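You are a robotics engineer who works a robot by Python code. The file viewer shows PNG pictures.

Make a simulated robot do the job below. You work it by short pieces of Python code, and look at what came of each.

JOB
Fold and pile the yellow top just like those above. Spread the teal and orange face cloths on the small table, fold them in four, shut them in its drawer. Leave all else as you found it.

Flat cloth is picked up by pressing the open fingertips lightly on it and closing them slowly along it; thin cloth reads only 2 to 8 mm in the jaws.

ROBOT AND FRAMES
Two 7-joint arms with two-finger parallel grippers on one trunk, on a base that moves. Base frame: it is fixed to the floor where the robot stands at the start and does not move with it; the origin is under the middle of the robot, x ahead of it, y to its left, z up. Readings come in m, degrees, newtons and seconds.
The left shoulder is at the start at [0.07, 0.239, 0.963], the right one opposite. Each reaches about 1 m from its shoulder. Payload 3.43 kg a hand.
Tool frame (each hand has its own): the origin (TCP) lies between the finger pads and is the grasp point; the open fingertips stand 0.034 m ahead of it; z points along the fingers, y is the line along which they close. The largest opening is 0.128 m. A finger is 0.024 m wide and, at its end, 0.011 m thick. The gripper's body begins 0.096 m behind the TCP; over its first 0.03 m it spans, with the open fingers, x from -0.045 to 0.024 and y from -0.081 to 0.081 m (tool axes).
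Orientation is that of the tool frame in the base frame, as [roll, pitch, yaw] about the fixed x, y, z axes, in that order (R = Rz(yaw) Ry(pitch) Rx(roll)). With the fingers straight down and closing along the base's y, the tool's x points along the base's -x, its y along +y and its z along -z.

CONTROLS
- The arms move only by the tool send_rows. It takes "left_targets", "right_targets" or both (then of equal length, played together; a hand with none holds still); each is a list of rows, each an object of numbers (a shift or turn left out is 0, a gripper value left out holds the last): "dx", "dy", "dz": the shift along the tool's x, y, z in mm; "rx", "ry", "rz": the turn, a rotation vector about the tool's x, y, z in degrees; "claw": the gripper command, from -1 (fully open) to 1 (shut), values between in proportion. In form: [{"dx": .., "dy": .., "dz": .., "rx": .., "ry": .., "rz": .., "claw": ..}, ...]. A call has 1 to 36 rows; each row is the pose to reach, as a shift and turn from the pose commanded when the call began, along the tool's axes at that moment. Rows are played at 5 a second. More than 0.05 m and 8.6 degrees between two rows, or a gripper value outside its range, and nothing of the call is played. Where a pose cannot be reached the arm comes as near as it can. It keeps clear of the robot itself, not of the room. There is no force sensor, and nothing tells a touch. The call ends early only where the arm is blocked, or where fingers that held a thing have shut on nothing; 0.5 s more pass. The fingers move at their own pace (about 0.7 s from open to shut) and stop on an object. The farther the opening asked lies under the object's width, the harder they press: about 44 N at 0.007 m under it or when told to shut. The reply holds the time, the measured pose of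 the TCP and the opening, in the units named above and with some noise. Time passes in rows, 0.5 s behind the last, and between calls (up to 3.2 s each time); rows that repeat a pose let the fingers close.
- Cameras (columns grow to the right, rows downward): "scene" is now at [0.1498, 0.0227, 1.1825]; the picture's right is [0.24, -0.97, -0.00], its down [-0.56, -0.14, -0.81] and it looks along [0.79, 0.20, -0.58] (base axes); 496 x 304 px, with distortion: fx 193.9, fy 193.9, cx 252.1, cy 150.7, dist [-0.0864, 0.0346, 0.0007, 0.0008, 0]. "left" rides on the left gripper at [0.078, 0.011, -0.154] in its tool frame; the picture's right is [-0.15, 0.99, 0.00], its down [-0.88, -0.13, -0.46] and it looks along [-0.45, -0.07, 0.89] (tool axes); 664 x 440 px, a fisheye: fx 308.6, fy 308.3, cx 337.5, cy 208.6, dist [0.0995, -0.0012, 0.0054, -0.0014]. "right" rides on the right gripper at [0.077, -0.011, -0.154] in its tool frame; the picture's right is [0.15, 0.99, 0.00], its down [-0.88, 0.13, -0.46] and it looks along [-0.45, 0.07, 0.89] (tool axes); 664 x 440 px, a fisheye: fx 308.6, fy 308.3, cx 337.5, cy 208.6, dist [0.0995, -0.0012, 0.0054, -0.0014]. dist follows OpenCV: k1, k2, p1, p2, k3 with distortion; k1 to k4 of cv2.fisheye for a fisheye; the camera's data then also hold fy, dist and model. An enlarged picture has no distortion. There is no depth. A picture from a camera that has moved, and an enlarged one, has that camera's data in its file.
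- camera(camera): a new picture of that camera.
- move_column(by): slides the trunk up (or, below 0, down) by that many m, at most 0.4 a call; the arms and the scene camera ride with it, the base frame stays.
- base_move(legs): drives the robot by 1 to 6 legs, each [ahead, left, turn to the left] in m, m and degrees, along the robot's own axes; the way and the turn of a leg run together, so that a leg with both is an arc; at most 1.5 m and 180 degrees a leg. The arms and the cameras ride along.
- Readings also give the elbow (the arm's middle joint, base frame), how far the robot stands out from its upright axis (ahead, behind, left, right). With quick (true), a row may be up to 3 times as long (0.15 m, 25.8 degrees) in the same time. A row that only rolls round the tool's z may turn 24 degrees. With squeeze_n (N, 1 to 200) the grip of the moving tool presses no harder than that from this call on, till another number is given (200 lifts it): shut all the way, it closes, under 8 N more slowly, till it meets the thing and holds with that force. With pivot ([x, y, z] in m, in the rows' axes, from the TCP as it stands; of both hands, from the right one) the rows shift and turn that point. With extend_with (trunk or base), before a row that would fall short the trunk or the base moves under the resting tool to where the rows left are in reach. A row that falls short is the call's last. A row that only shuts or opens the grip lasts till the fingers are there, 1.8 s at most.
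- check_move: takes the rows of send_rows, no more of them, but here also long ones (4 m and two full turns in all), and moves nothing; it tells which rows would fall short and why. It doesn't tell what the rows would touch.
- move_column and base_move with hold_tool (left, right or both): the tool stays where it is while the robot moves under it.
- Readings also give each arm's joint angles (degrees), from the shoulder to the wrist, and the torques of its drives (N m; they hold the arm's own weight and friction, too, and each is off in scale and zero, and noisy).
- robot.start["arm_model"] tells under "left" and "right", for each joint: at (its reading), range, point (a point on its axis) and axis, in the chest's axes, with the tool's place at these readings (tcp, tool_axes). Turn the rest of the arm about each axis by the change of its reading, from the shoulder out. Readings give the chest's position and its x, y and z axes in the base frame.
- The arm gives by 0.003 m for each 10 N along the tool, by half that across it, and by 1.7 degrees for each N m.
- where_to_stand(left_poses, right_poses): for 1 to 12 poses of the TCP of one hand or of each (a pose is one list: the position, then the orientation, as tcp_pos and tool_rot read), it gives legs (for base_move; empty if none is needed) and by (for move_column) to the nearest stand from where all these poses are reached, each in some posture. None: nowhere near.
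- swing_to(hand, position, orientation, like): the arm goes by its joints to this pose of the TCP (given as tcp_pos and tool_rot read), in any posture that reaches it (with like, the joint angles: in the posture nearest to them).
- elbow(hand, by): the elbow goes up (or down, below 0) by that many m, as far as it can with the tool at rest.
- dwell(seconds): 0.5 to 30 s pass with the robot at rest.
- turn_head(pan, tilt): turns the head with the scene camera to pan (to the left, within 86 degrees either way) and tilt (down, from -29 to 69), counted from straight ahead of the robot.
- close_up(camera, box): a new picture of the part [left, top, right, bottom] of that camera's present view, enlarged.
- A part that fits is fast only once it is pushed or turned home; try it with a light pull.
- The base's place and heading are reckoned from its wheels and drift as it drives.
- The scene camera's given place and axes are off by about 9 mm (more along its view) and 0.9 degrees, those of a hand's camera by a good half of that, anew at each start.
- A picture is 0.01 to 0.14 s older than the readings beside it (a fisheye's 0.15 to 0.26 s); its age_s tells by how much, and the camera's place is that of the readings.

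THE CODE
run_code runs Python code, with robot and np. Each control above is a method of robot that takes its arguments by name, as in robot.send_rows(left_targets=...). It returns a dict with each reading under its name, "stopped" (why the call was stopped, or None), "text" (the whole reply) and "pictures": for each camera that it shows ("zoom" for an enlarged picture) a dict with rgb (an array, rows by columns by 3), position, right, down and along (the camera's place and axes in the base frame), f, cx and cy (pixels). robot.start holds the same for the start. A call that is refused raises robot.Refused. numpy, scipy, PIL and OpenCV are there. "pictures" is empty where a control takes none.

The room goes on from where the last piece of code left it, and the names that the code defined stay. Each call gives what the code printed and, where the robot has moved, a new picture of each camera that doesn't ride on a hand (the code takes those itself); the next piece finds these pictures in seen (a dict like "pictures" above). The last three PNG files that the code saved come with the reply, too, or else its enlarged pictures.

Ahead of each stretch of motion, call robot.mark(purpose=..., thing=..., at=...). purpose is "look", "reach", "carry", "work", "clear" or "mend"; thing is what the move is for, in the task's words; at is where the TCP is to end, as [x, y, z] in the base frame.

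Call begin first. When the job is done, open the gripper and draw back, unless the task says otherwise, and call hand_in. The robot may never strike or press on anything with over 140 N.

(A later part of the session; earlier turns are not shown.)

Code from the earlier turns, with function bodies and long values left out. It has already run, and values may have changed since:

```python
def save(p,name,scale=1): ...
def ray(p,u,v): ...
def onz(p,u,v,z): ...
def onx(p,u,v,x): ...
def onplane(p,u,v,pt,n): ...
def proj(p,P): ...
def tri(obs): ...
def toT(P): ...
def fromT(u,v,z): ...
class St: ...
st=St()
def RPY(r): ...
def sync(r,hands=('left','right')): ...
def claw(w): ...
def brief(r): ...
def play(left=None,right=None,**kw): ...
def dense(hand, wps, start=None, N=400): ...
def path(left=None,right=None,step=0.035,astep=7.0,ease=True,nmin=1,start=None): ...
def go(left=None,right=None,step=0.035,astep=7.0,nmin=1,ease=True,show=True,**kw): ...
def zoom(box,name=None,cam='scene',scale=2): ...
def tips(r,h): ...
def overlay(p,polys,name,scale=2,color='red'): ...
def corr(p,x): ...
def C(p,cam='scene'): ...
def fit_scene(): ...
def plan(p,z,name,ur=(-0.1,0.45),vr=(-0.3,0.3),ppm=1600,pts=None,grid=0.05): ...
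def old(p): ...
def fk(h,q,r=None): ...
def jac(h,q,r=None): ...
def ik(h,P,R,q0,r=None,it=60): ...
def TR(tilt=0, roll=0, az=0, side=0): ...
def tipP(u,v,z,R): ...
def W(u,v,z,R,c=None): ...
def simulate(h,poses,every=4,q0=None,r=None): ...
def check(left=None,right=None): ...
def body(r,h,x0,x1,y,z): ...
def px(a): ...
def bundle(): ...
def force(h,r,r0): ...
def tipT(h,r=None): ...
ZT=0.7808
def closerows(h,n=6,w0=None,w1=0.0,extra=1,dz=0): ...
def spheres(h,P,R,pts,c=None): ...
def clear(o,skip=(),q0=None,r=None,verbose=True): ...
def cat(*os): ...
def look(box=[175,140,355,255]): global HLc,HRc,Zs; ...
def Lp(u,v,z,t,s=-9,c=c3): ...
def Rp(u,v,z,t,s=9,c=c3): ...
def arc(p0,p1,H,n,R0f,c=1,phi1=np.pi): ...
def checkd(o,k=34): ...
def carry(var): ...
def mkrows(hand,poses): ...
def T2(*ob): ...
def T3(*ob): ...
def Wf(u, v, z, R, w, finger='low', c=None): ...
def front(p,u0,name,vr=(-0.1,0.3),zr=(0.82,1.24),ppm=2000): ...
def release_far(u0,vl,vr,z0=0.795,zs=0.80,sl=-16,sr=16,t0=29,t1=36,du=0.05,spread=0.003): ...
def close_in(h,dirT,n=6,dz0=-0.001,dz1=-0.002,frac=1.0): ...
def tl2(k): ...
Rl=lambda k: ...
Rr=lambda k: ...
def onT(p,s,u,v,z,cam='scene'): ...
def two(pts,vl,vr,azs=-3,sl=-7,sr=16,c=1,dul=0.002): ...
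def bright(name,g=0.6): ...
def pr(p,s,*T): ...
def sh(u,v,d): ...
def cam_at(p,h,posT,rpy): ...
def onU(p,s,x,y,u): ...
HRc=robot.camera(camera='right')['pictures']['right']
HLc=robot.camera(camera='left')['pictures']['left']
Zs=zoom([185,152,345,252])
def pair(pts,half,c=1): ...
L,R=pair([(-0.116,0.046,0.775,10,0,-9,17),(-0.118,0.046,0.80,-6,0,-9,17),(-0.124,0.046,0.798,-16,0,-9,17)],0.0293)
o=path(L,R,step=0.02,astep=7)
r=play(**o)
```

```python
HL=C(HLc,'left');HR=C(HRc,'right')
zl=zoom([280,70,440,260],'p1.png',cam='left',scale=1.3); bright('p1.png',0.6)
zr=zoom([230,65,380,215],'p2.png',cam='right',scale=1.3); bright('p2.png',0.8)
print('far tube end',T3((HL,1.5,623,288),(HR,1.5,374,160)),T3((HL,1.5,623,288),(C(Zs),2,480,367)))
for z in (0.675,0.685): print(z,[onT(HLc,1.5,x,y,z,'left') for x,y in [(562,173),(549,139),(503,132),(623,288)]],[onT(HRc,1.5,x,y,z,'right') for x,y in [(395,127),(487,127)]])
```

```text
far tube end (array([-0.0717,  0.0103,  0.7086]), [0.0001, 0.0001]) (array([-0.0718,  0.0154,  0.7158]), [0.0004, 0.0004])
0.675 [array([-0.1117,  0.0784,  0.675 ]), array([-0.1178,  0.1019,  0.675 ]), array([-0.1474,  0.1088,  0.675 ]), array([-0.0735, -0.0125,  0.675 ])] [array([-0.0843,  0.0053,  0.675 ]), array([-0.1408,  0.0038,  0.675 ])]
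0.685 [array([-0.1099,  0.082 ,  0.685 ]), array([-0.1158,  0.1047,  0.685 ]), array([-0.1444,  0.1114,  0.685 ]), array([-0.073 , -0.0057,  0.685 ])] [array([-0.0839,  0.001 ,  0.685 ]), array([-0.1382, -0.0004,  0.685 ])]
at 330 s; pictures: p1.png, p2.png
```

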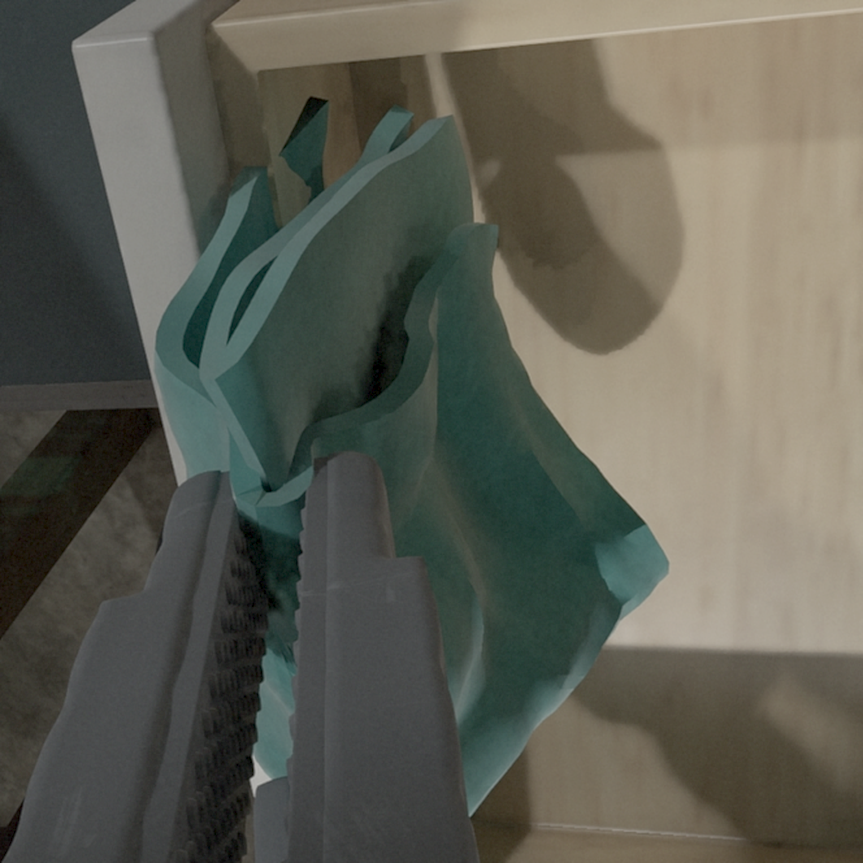

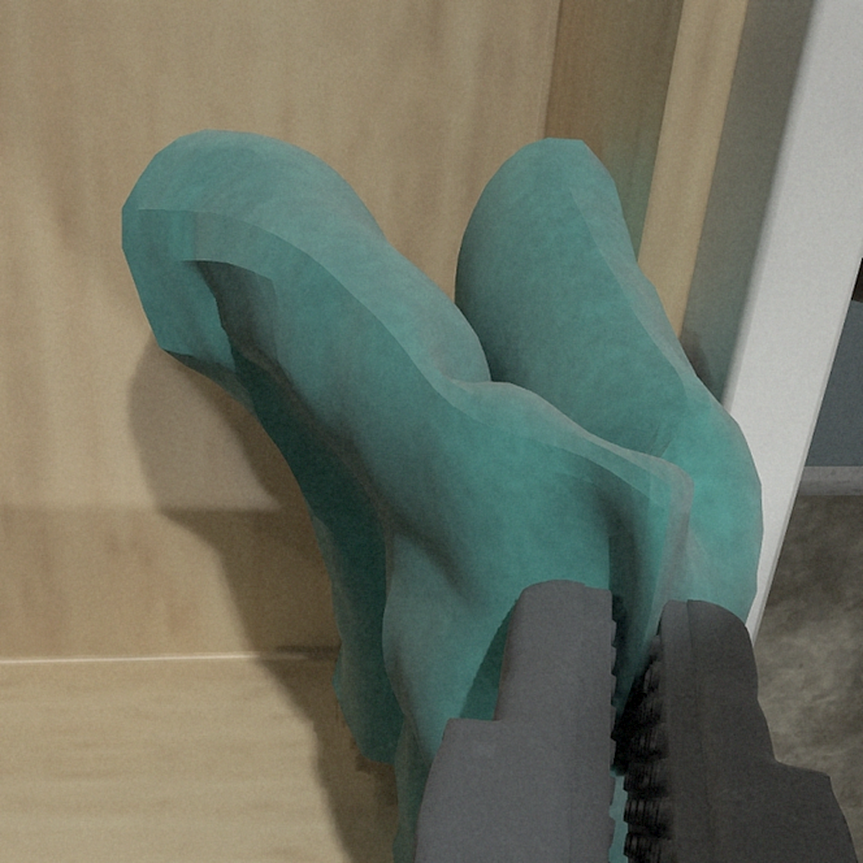

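```python
L,R=pair([(-0.138,0.046,0.852,-17,0,-9,17),(-0.19,0.046,0.872,-20,0,-9,17),(-0.232,0.046,0.853,-22,0,-9,17),(-0.228,0.046,0.815,-22,0,-9,17),(-0.175,0.047,0.785,-16,0,-9,17),(-0.115,0.048,0.757,-6,0,-9,17),(-0.075,0.049,0.715,5,0,-9,17)],0.0293)
o=path(L,R,step=0.025,astep=6); print(len(o['left'])); clear(o); checkd(o)
L,R=pair([(-0.042,0.05,0.691,17,0,-9,17),(-0.014,0.05,0.686,27,0,-9,17)],0.0293)
o2=path(L,R,step=0.016,astep=6,start={h:o[h][-1] for h in o}); clear(cat(o,o2)); checkd(cat(o,o2))
```

```text
17
left joint margins [111.  39.  36.  27.  94.  45. 159.] end [  49.   16. -111.   95.   37.  -60.    9.]
right joint margins [ 87.  56.  75.  19. 101.  30. 146.] end [ 21.  33. -72. 102.  34. -61. -26.]
{('left', 'dresser'): (0.05, 'cam', 16), ('left', 'table'): (0.057, 'body', 16), ('left', 'dfront'): (0.052, 'finger', 15), ('left', 'dwall'): (0.056, 'finger', 16), ('left', 'dL'): (0.041, 'finger', 16), ('right', 'table'): (0.052, 'body', 16), ('right', 'dfront'): (0.051, 'finger', 15), ('right', 'dwall'): (0.055, 'finger', 16), ('arms',): (0.02, 'body', 'body', 16)}
every row is in reach
left joint margins [108.  37.  35.  27.  94.  45. 153.] end [  42.   14. -112.   89.    6.  -62.   19.]
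right joint margins [ 80.  53.  75.  19. 101.  30. 146.] end [ 14.  30. -69.  95.   4. -47. -21.]
{('left', 'dresser'): (0.034, 'cam', 22), ('left', 'table'): (0.033, 'body', 22), ('left', 'dfront'): (0.021, 'body', 22), ('left', 'dwall'): (0.038, 'body', 22), ('left', 'dL'): (0.023, 'finger', 21), ('right', 'table'): (0.029, 'body', 22), ('right', 'dfront'): (0.018, 'body', 22), ('right', 'dwall'): (0.035, 'body', 22), ('arms',): (0.02, 'body', 'body', 22)}
every row is in reach
at 330 s; pictures: scene
```

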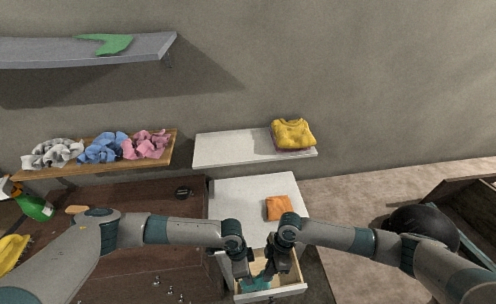

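```python
robot.mark(purpose='mend',thing='folded teal face cloth, into the drawer',at=[float(x) for x in o['right'][-1][0]])
r=play(**o); brief(r)
look([205,215,325,304])
```

```text
t 334.3 stopped None
 left T[-0.0781  0.0843  0.7484] rot[175.    9.   94.6] w 0.0087 elbowT [-0.0903  0.4271  1.127 ] q[  48.6   16.3 -110.2   96.    36.4  -60.4    8.7]
 right T[-0.0793  0.0109  0.7477] rot[-174.9   17.1  -82.9] w 0.0042 elbowT [-0.2468 -0.3497  1.065 ] q[ 21.2  32.8 -71.8 102.5  33.4 -61.5 -25.4]
at 334 s; pictures: scene, z3.png, z1.png, z2.png
```

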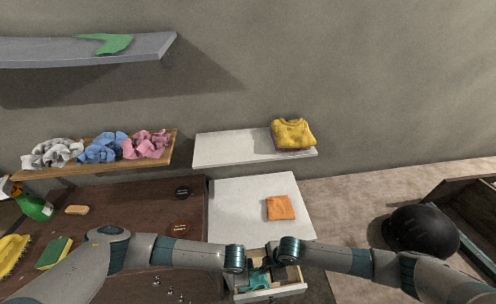

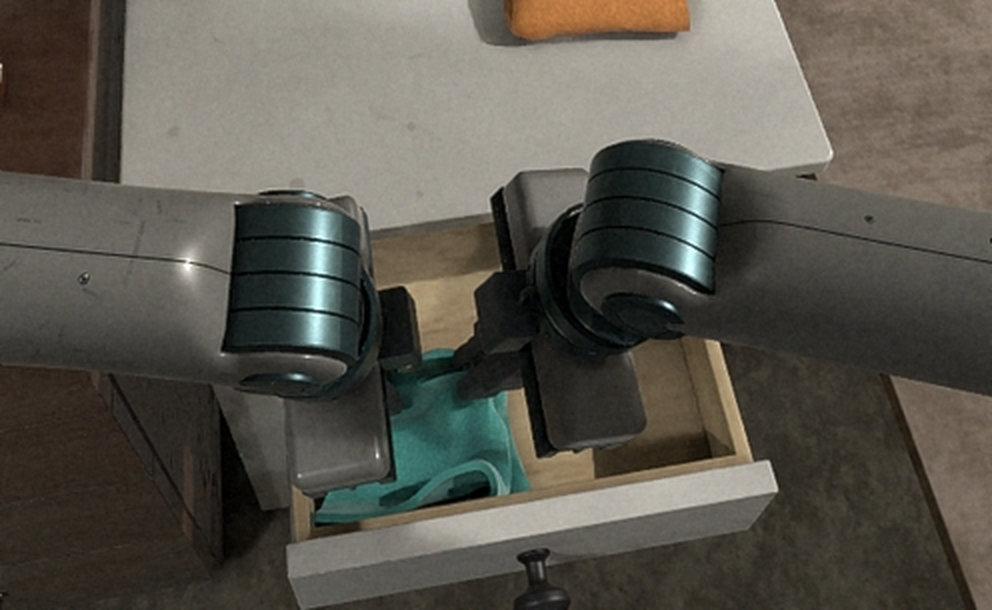

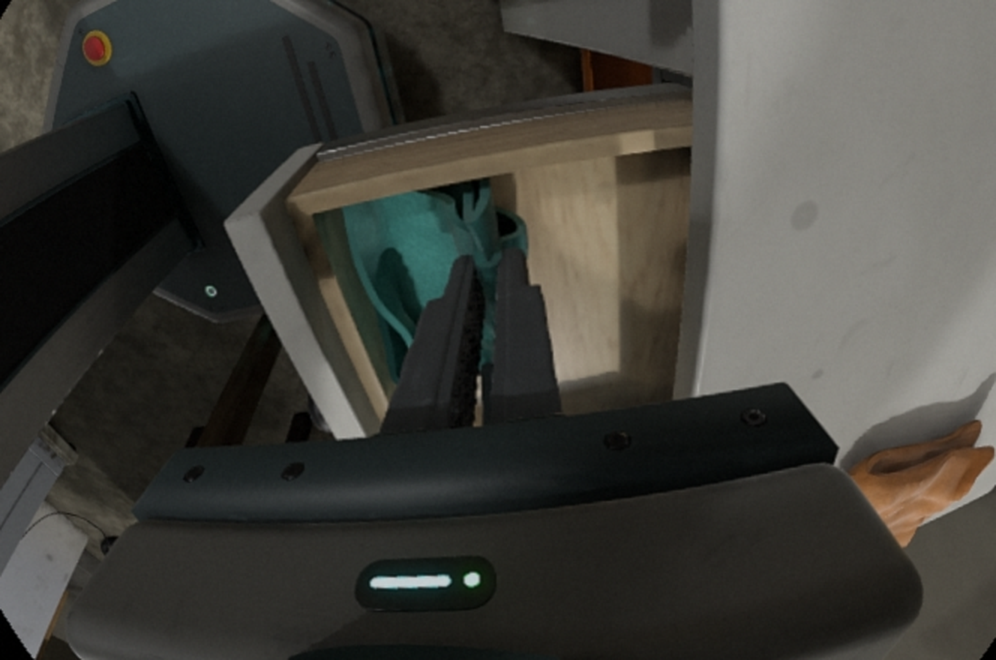

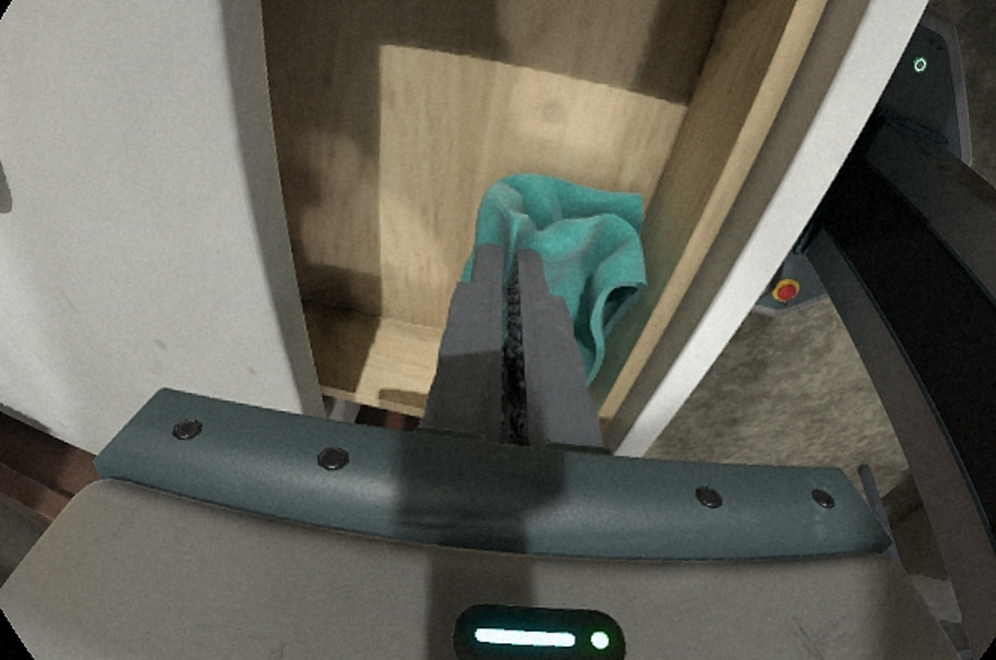

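```python
L,R=pair([(-0.042,0.047,0.692,17,0,-9,17),(-0.014,0.046,0.686,27,0,-9,17)],0.0293)
o2=path(L,R,step=0.016,astep=6); clear(o2)
robot.mark(purpose='carry',thing='folded teal face cloth, into the drawer',at=[float(x) for x in o2['right'][-1][0]])
r=play(**o2); brief(r)
look([205,215,325,304])
zl=zoom([150,90,400,340],'z1.png',cam='left',scale=1.3); bright('z1.png',0.6)
zr=zoom([280,90,520,330],'z2.png',cam='right',scale=1.3); bright('z2.png',0.8)
```

```text
left joint margins [108.  37.  35.  49. 131.  53. 153.] end [  42.   14. -112.   89.    6.  -62.   19.]
right joint margins [ 80.  53.  75.  43. 133.  56. 147.] end [ 14.  30. -69.  95.   5. -47. -21.]
{('left', 'dresser'): (0.038, 'cam', 3), ('left', 'table'): (0.033, 'body', 5), ('left', 'dfront'): (0.021, 'body', 5), ('left', 'dwall'): (0.038, 'body', 5), ('left', 'dL'): (0.027, 'finger', 3), ('right', 'table'): (0.029, 'body', 5), ('right', 'dfront'): (0.018, 'body', 5), ('right', 'dwall'): (0.035, 'body', 5), ('arms',): (0.02, 'body', 'body', 5)}
t 336.2 stopped None
 left T[-0.0295  0.0811  0.7163] rot[152.5   8.2  91.2] w 0.0087 elbowT [-0.1237  0.4141  1.091 ] q[  42.1   14.4 -111.6   89.5    5.8  -61.9   19. ]
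 right T[-0.0296  0.0076  0.7158] rot[-151.9   15.3  -76.5] w 0.0039 elbowT [-0.2906 -0.3354  1.042 ] q[ 13.7  30.5 -68.5  95.9   4.4 -46.8 -21. ]
at 336 s; pictures: scene, z3.png, z1.png, z2.png
```

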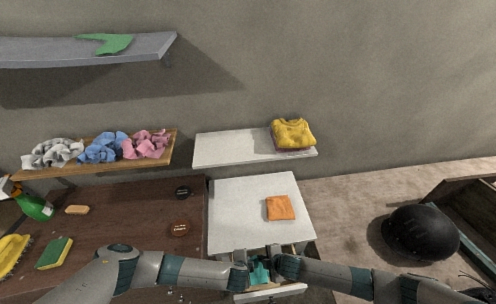

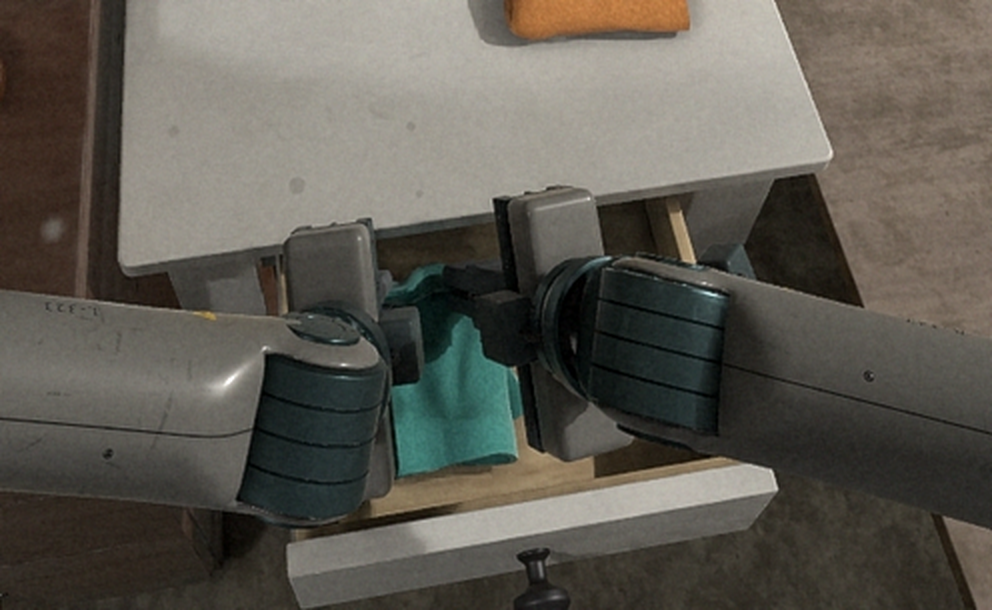

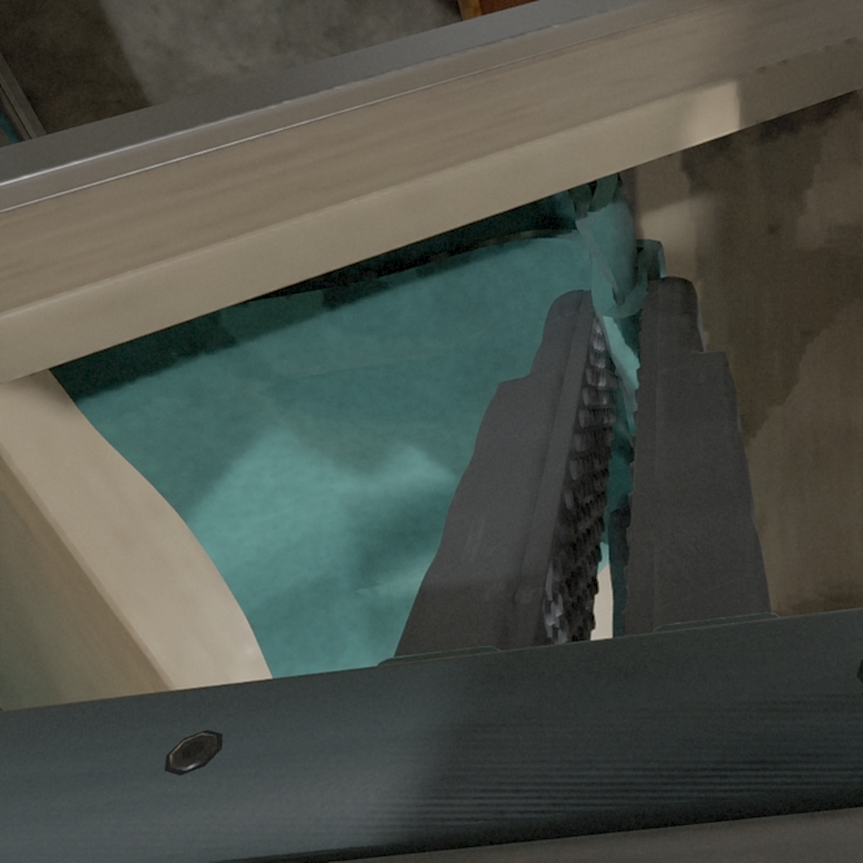

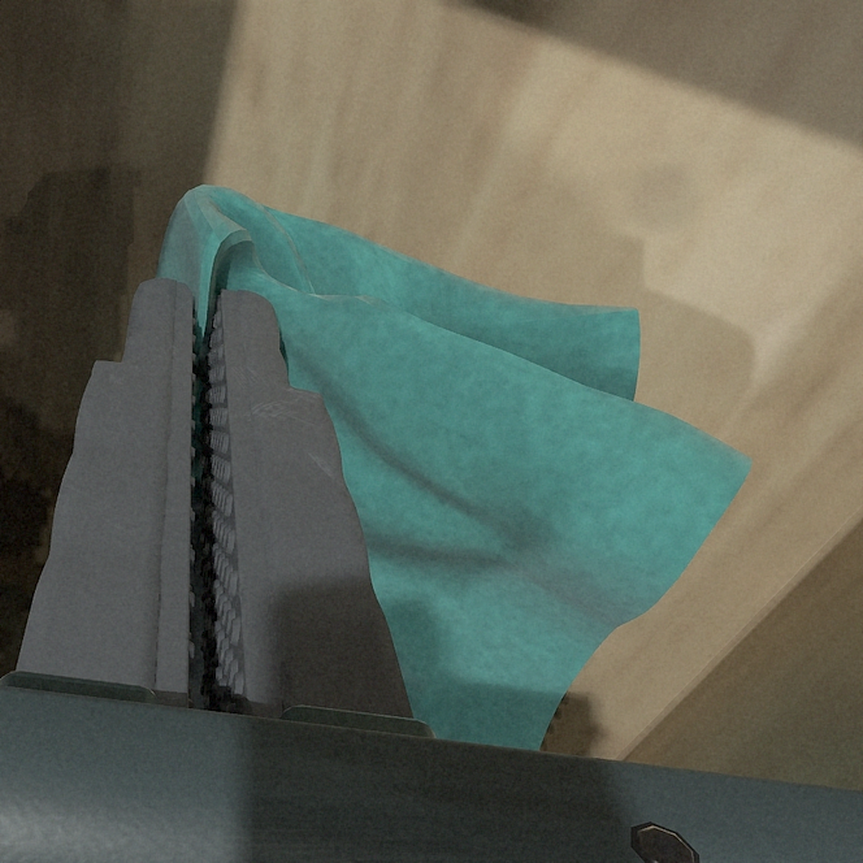

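```python
ZR=C(zr,'right')
print('top end tube',T3((ZR,1.3,750,460),(C(Zs),2,517,458)),'bottom end tube',T3((ZR,1.3,638,311),(C(Zs),2,523,415)))
print(onT(zr,1.3,638,311,0.667,'right'),onT(zr,1.3,635,398,0.667,'right'),'top edge',[onT(zl,1.3,x,y,0.675,'left') for x,y in [(52,372),(170,500),(268,675)]])
print('bulge',onT(zr,1.3,195,188,0.675,'right'))
Zq=zoom([238,250,284,290],'p3.png',scale=3); bright('p3.png',0.7)
```

```text
top end tube (array([-0.1154, -0.0017,  0.6739]), [0.0004, 0.0004]) bottom end tube (array([-0.089 , -0.0116,  0.6589]), [0.0003, 0.0003])
[-0.0881 -0.016   0.667 ] [-0.0954  0.0006  0.667 ] top edge [array([-0.1199,  0.108 ,  0.675 ]), array([-0.1145,  0.0738,  0.675 ]), array([-0.1165,  0.0188,  0.675 ])]
bulge [-0.0041 -0.008   0.675 ]
at 336 s; pictures: p3.png
```

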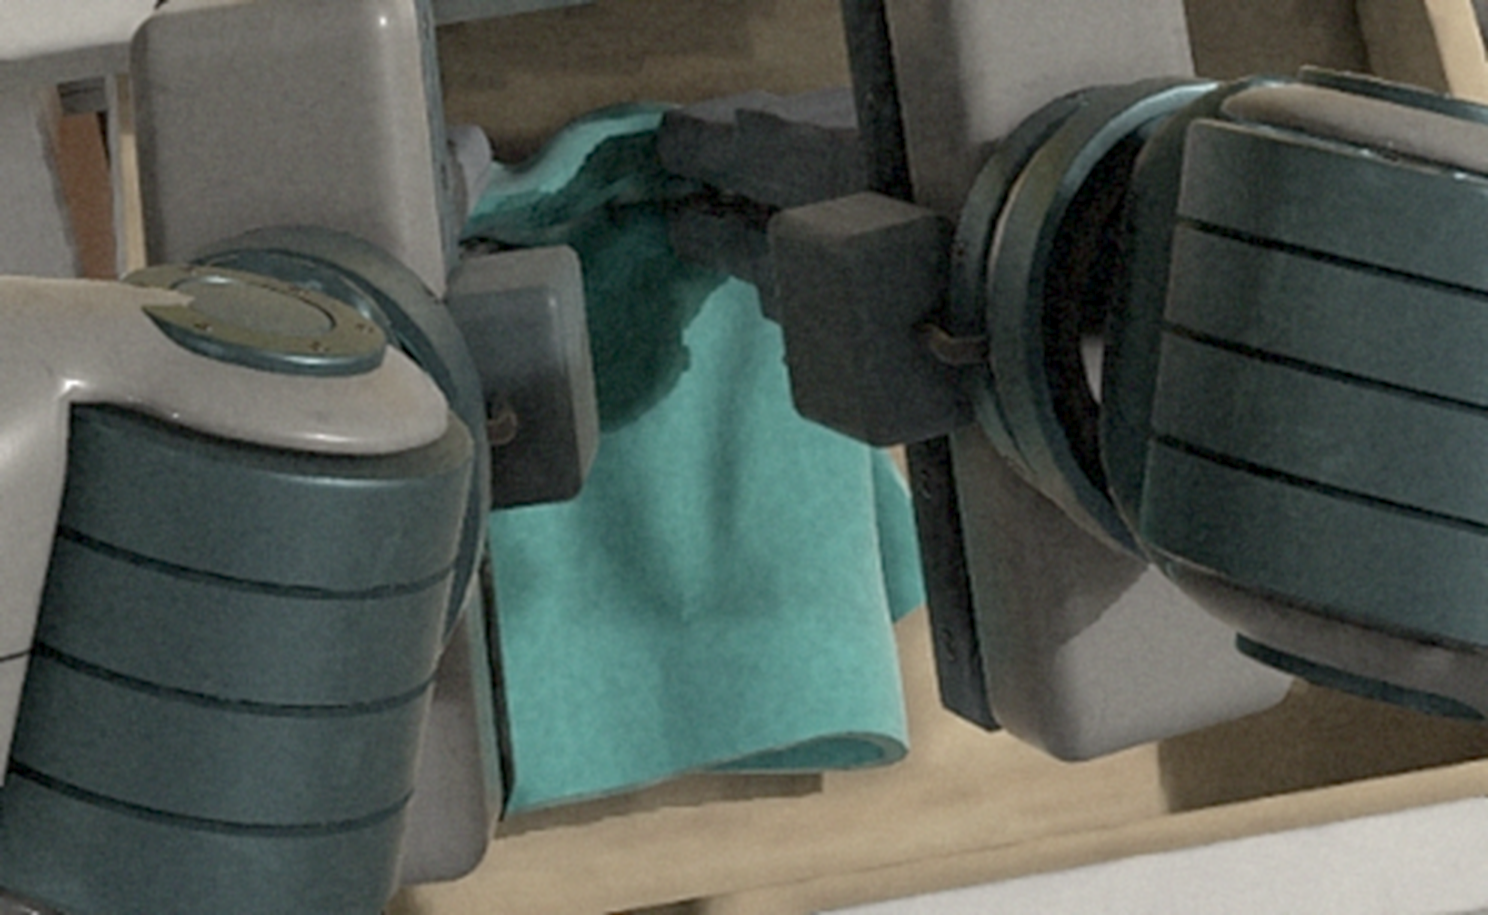

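```python
c24=claw(0.025)
L,R=pair([(-0.012,0.046,0.6885,27,0,-9,17),(-0.0115,0.046,0.691,27,0,-9,17)],0.0293,c=c24)
r0=st.last
robot.mark(purpose='clear',thing='folded teal face cloth, in the drawer',at=[float(x) for x in R[-1][0]])
r=play(left=L,right=R); brief(r)
for h in ('left','right'): print(h,tipT(h),force(h,r,r0))
zl=zoom([200,90,450,340],'z1.png',cam='left',scale=1.3); bright('z1.png',0.55)
zr=zoom([250,90,500,340],'z2.png',cam='right',scale=1.3); bright('z2.png',0.7)
Zq=zoom([238,250,284,290],'p3.png',scale=2); bright('p3.png',0.7)
```

```text
t 337.6 stopped None
 left T[-0.0266  0.0806  0.7208] rot[152.6   8.2  91.2] w 0.0246 elbowT [-0.1217  0.4139  1.093 ] q[  42.5   14.5 -111.3   90.     6.4  -62.3   18.7]
 right T[-0.0267  0.0075  0.7205] rot[-151.9   15.3  -76.5] w 0.0249 elbowT [-0.2877 -0.3367  1.044 ] q[ 14.1  30.7 -68.5  96.6   5.  -47.4 -21.2]
left [-0.0113  0.0751  0.6909] [-1.6415  1.691   1.1126]
right [-0.0119  0.0176  0.6916] [-1.1731 -1.3918  1.5342]
at 338 s; pictures: scene, z1.png, z2.png, p3.png
```

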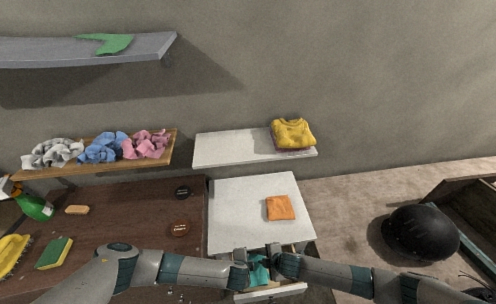

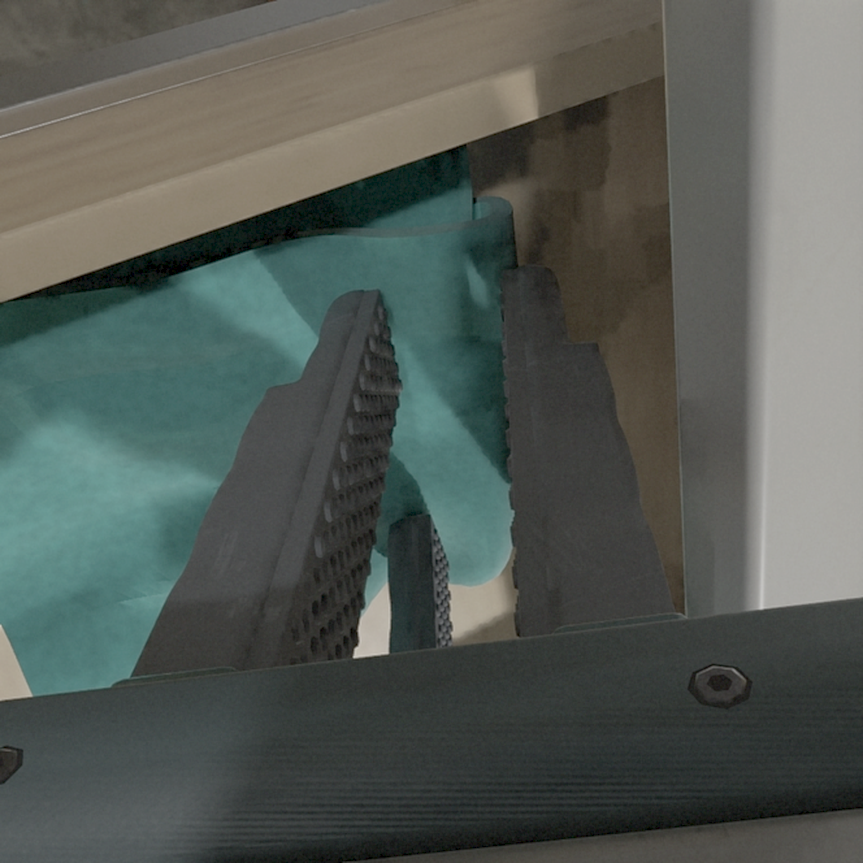

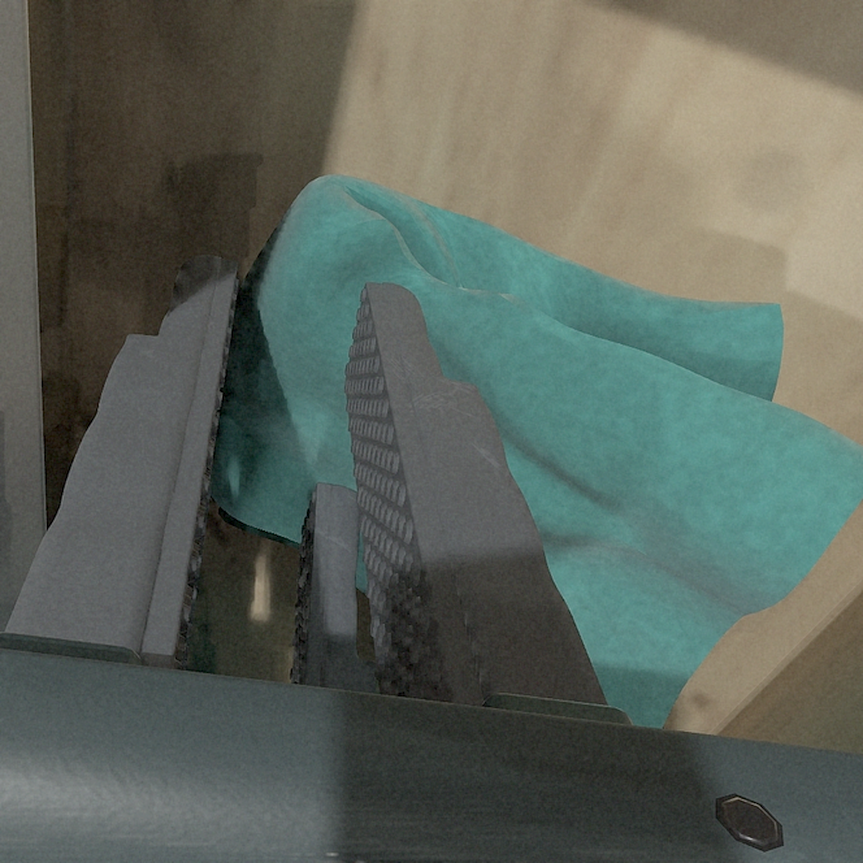

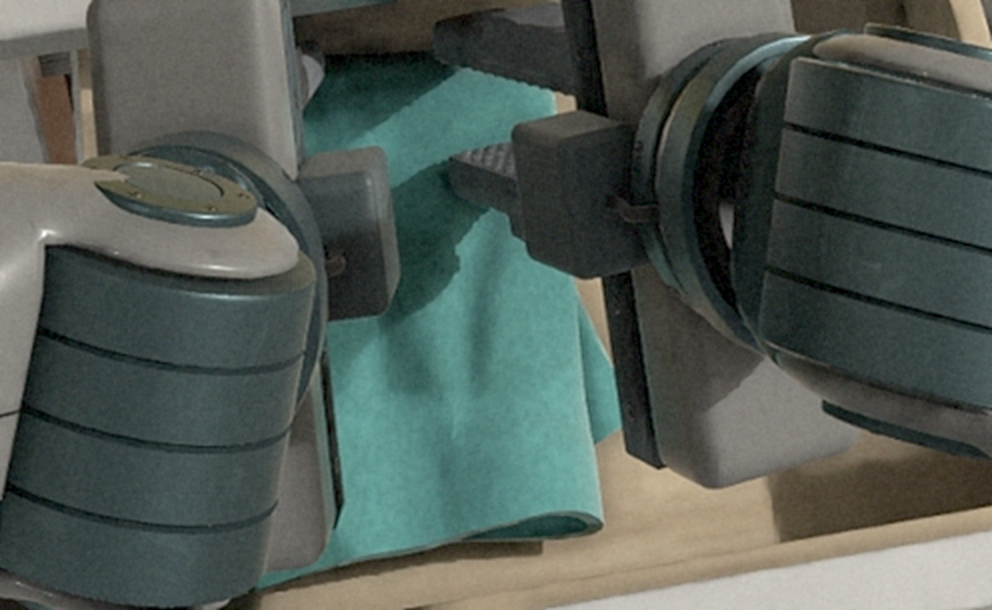

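```python
nO=np.array([np.cos(np.radians(-4)),np.sin(np.radians(-4))]); wO=0.037; cO=claw(wO)
L1,R1=pair([(-0.027,0.046,0.719,27,0,-9,17),(-0.05,0.04,0.765,24,0,-10,16)],0.0293,c=c24)
L2,R2=pair([(-0.04,0.0,0.825,16,-1,-11,13),(0.045,-0.075,0.845,14,-3,-12,10),(0.103,-0.1025,0.826,14,-4,-12,10)],0.0365,c=cO)
o=path(L1+L2,R1+R2,step=0.032); print(len(o['left'])); clear(o); checkd(o)
robot.mark(purpose='reach',thing='folded orange face cloth',at=[float(x) for x in o['right'][-1][0]])
r=play(**o); brief(r)
look([205,215,325,304])
```

```text
13
left joint margins [109.  23.  36.  34. 115.  40. 153.] end [ 59.   0. -99.  75.  49. -60. -10.]
right joint margins [ 79.  55.  79.  23. 120.  41. 136.] end [ 32.  44. -60. 101.  44. -67. -36.]
{('left', 'dresser'): (0.044, 'cam', 0), ('left', 'table'): (0.053, 'body', 0), ('left', 'dfront'): (0.036, 'body', 0), ('left', 'dwall'): (0.056, 'body', 0), ('left', 'dL'): (0.03, 'finger', 0), ('right', 'table'): (0.049, 'body', 0), ('right', 'dfront'): (0.033, 'body', 0), ('right', 'dwall'): (0.052, 'body', 0), ('arms',): (0.02, 'body', 'body', 2)}
every row is in reach
t 340.8 stopped None
 left T[ 0.0978 -0.0592  0.8594] rot[165.6  11.5  88.6] w 0.0367 elbowT [-0.0323  0.3089  1.188 ] q[ 59.    0.5 -99.3  76.4  48.2 -60.6  -8.5]
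 right T[ 0.092  -0.1435  0.8582] rot[-166.1   10.   -85.8] w 0.0370 elbowT [-0.2031 -0.4181  1.143 ] q[ 32.2  43.7 -59.9 102.   44.  -67.4 -36.3]
at 341 s; pictures: scene, z3.png, z1.png, z2.png
```

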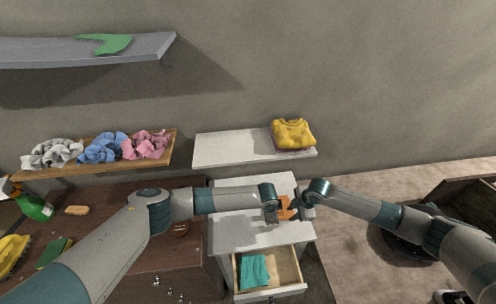

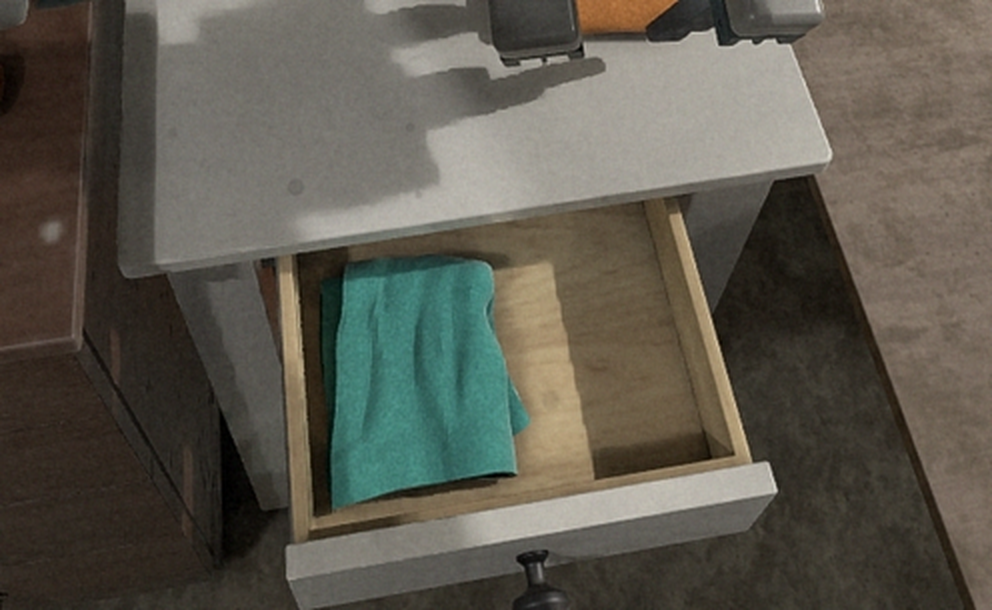

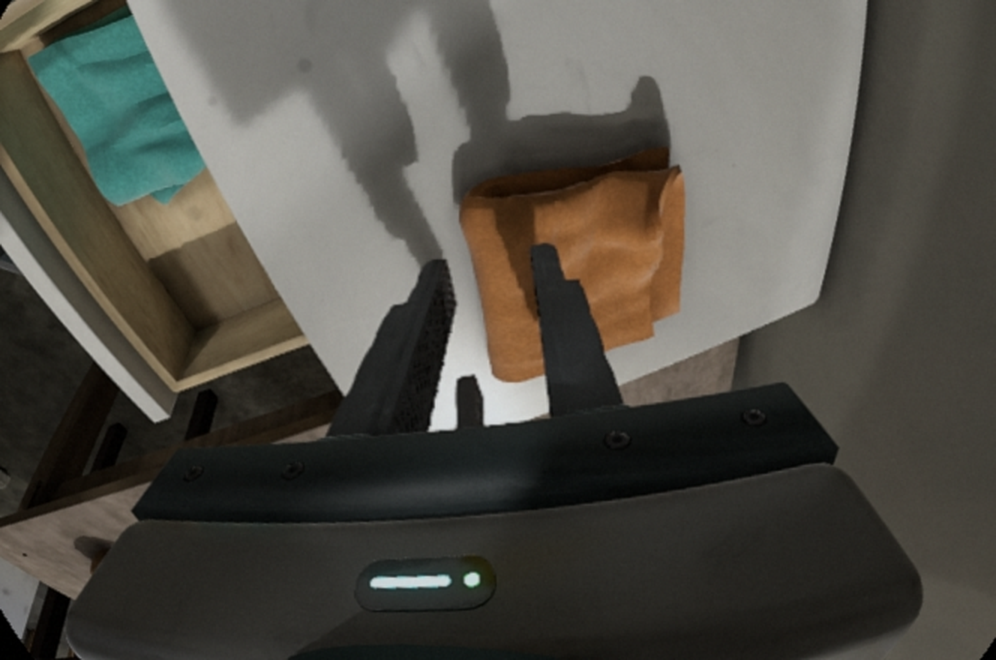

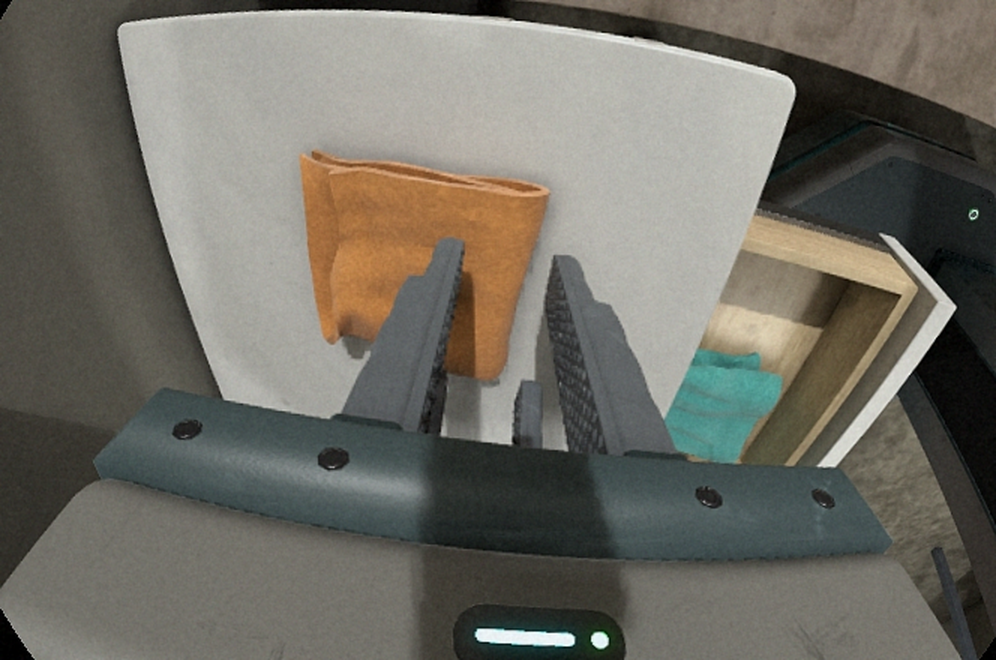

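```python
Zq=zoom([232,243,284,293],None)
plan(C(Zq),0.675,'p1.png',ur=(-0.16,0.06),vr=(-0.06,0.16),ppm=3600); bright('p1.png',0.7)
plan(C(HLc,'left'),ZT+0.012,'p2.png',ur=(0.05,0.27),vr=(-0.21,0.01),ppm=3500)
plan(C(HRc,'right'),ZT+0.012,'p3.png',ur=(0.05,0.27),vr=(-0.21,0.01),ppm=3500);
```

```text
at 341 s; pictures: p1.png, p2.png, p3.png
```

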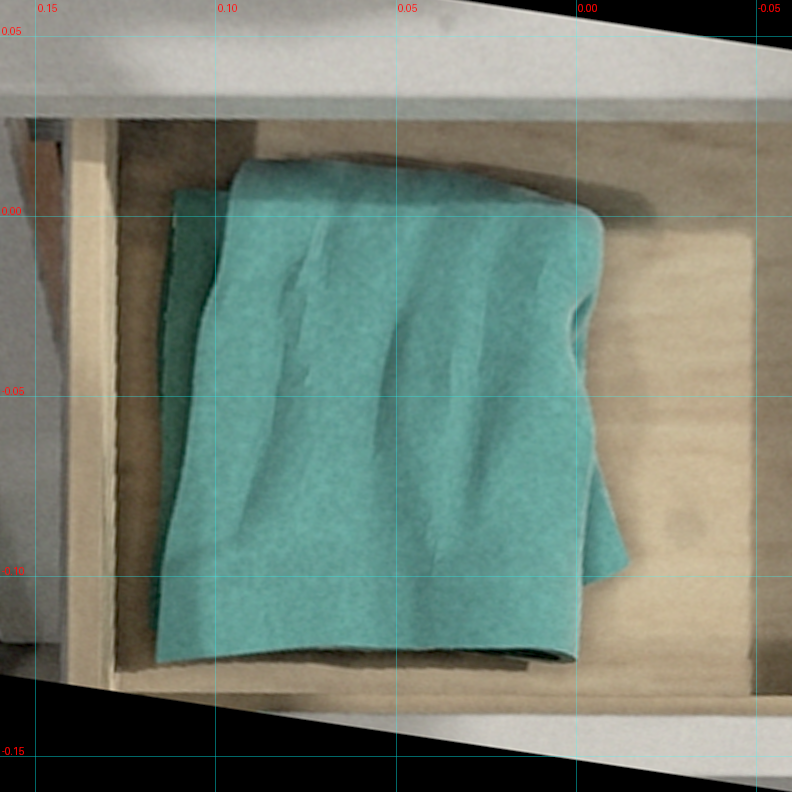

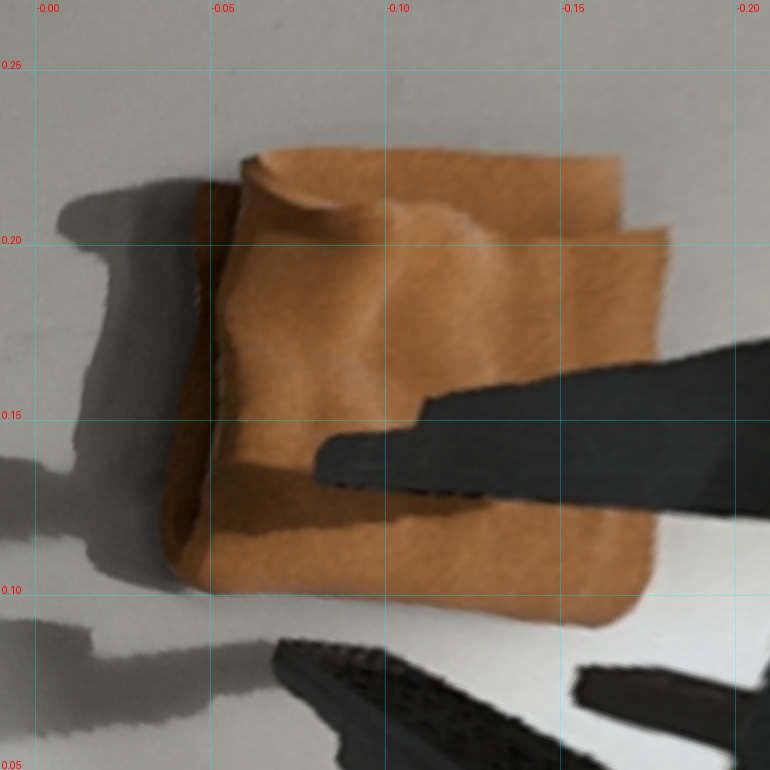

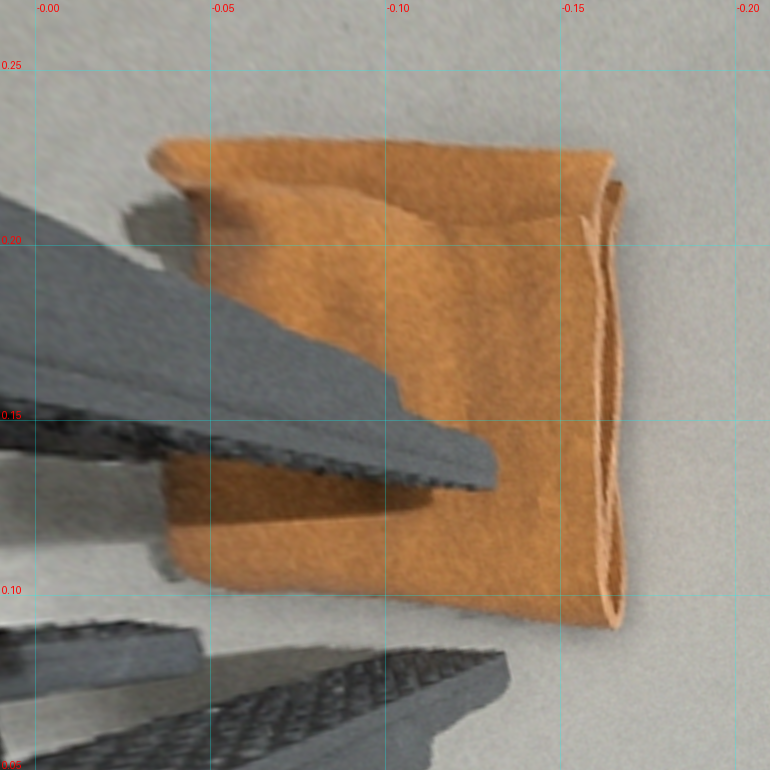

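```python
wO=0.039; cO=claw(wO); nO=np.array([np.cos(np.radians(-5)),np.sin(np.radians(-5))])
L,R=pair([(0.109,-0.1025,0.806,14,-5,-12,10),(0.1102,-0.1025,0.7897,14,-5,-12,10)],0.0365,c=cO)
d=path(L,R,step=0.014); clear(d)
r0=st.last
robot.mark(purpose='reach',thing='folded orange face cloth',at=[float(x) for x in d['right'][-1][0]])
r=play(**d); brief(r)
for h in d: print(h,tipT(h),force(h,r,r0))
zl=zoom([260,105,430,275],'p1.png',cam='left',scale=1.2); bright('p1.png',0.7)
zr=zoom([255,90,425,260],'p2.png',cam='right',scale=1.2); bright('p2.png',0.8)
```

```text
left joint margins [111.  22.  47.  66. 115.  56. 158.] end [  56.   -1. -100.   68.   49.  -55.  -14.]
right joint margins [ 97.  64.  86.  43. 121.  48. 135.] end [ 31.  41. -61.  96.  42. -64. -37.]
{('arms',): (0.023, 'body', 'body', 0)}
t 342.3 stopped None
 left T[ 0.1061 -0.0593  0.8233] rot[165.6  11.4  87.7] w 0.0398 elbowT [-0.0406  0.2957  1.176 ] q[  57.2   -1.3 -101.    69.2   49.1  -55.6  -12.5]
 right T[ 0.0986 -0.1435  0.8232] rot[-165.7   10.   -86.7] w 0.0370 elbowT [-0.2037 -0.405   1.129 ] q[ 30.9  41.5 -60.5  96.5  42.1 -63.6 -37.4]
left [ 0.1136 -0.0669  0.791 ] [ 0.3052 -0.0106  1.9401]
right [ 0.1072 -0.1381  0.7908] [ 0.951  -0.9587  2.5564]
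at 342 s; pictures: scene, p1.png, p2.png
```

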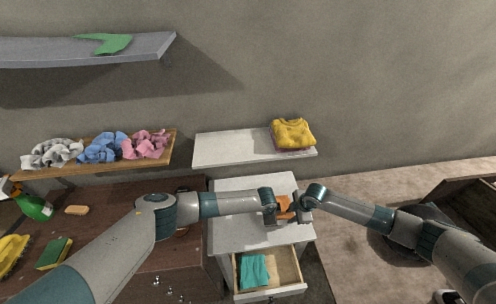

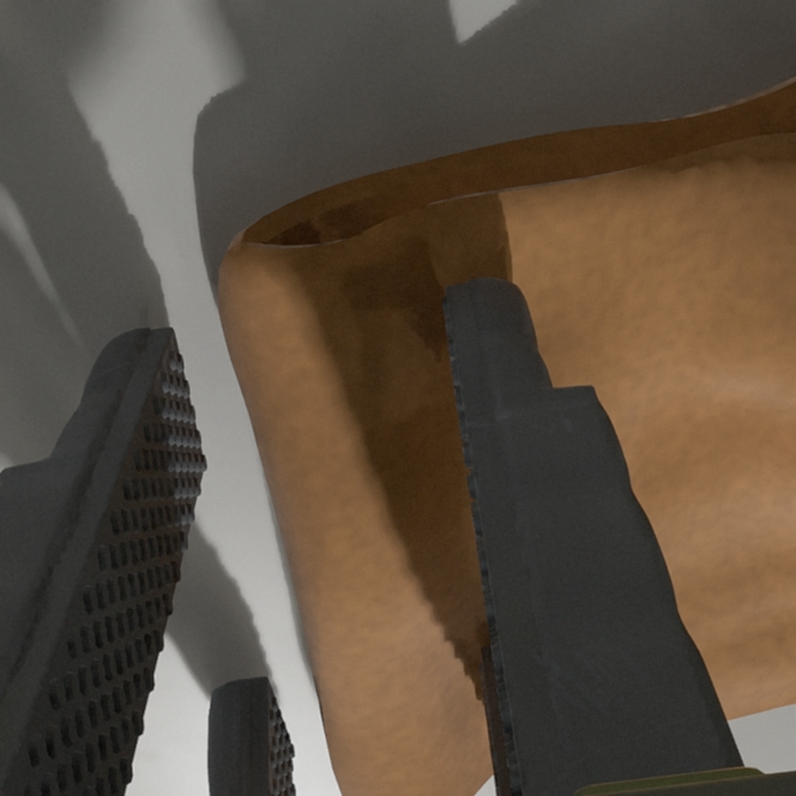

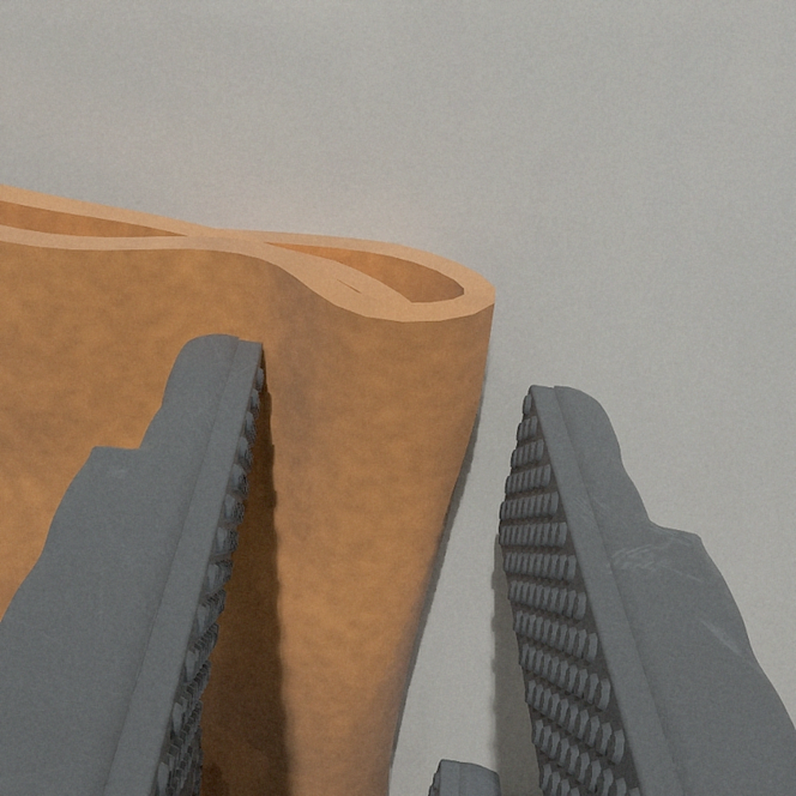

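```python
r=play(left=close_in('left',nO,n=5,dz0=-0.001,dz1=-0.0003,frac=0.65),right=close_in('right',nO,n=5,dz0=-0.001,dz1=-0.0003,frac=0.65)); brief(r)
for h in d: print(h,tipT(h),force(h,r,r0))
zl=zoom([260,80,500,320],'p1.png',cam='left',scale=1.3); bright('p1.png',0.7)
zr=zoom([170,70,410,310],'p2.png',cam='right',scale=1.3); bright('p2.png',0.8)
```

```text
t 343.8 stopped None
 left T[ 0.1175 -0.0607  0.8249] rot[165.6  11.9  87.3] w 0.0076 elbowT [-0.04    0.2906  1.178 ] q[  57.5   -1.9 -100.3   66.5   51.1  -54.4  -15.6]
 right T[ 0.1109 -0.144   0.8255] rot[-165.5   10.2  -86.7] w 0.0098 elbowT [-0.1964 -0.4007  1.13  ] q[ 32.   40.7 -60.3  94.5  43.3 -63.2 -38.8]
left [ 0.1249 -0.0686  0.7927] [-2.4145 -0.5244  6.9085]
right [ 0.1196 -0.1385  0.7931] [-1.2635  0.6108  8.5482]
at 344 s; pictures: scene, p1.png, p2.png
```

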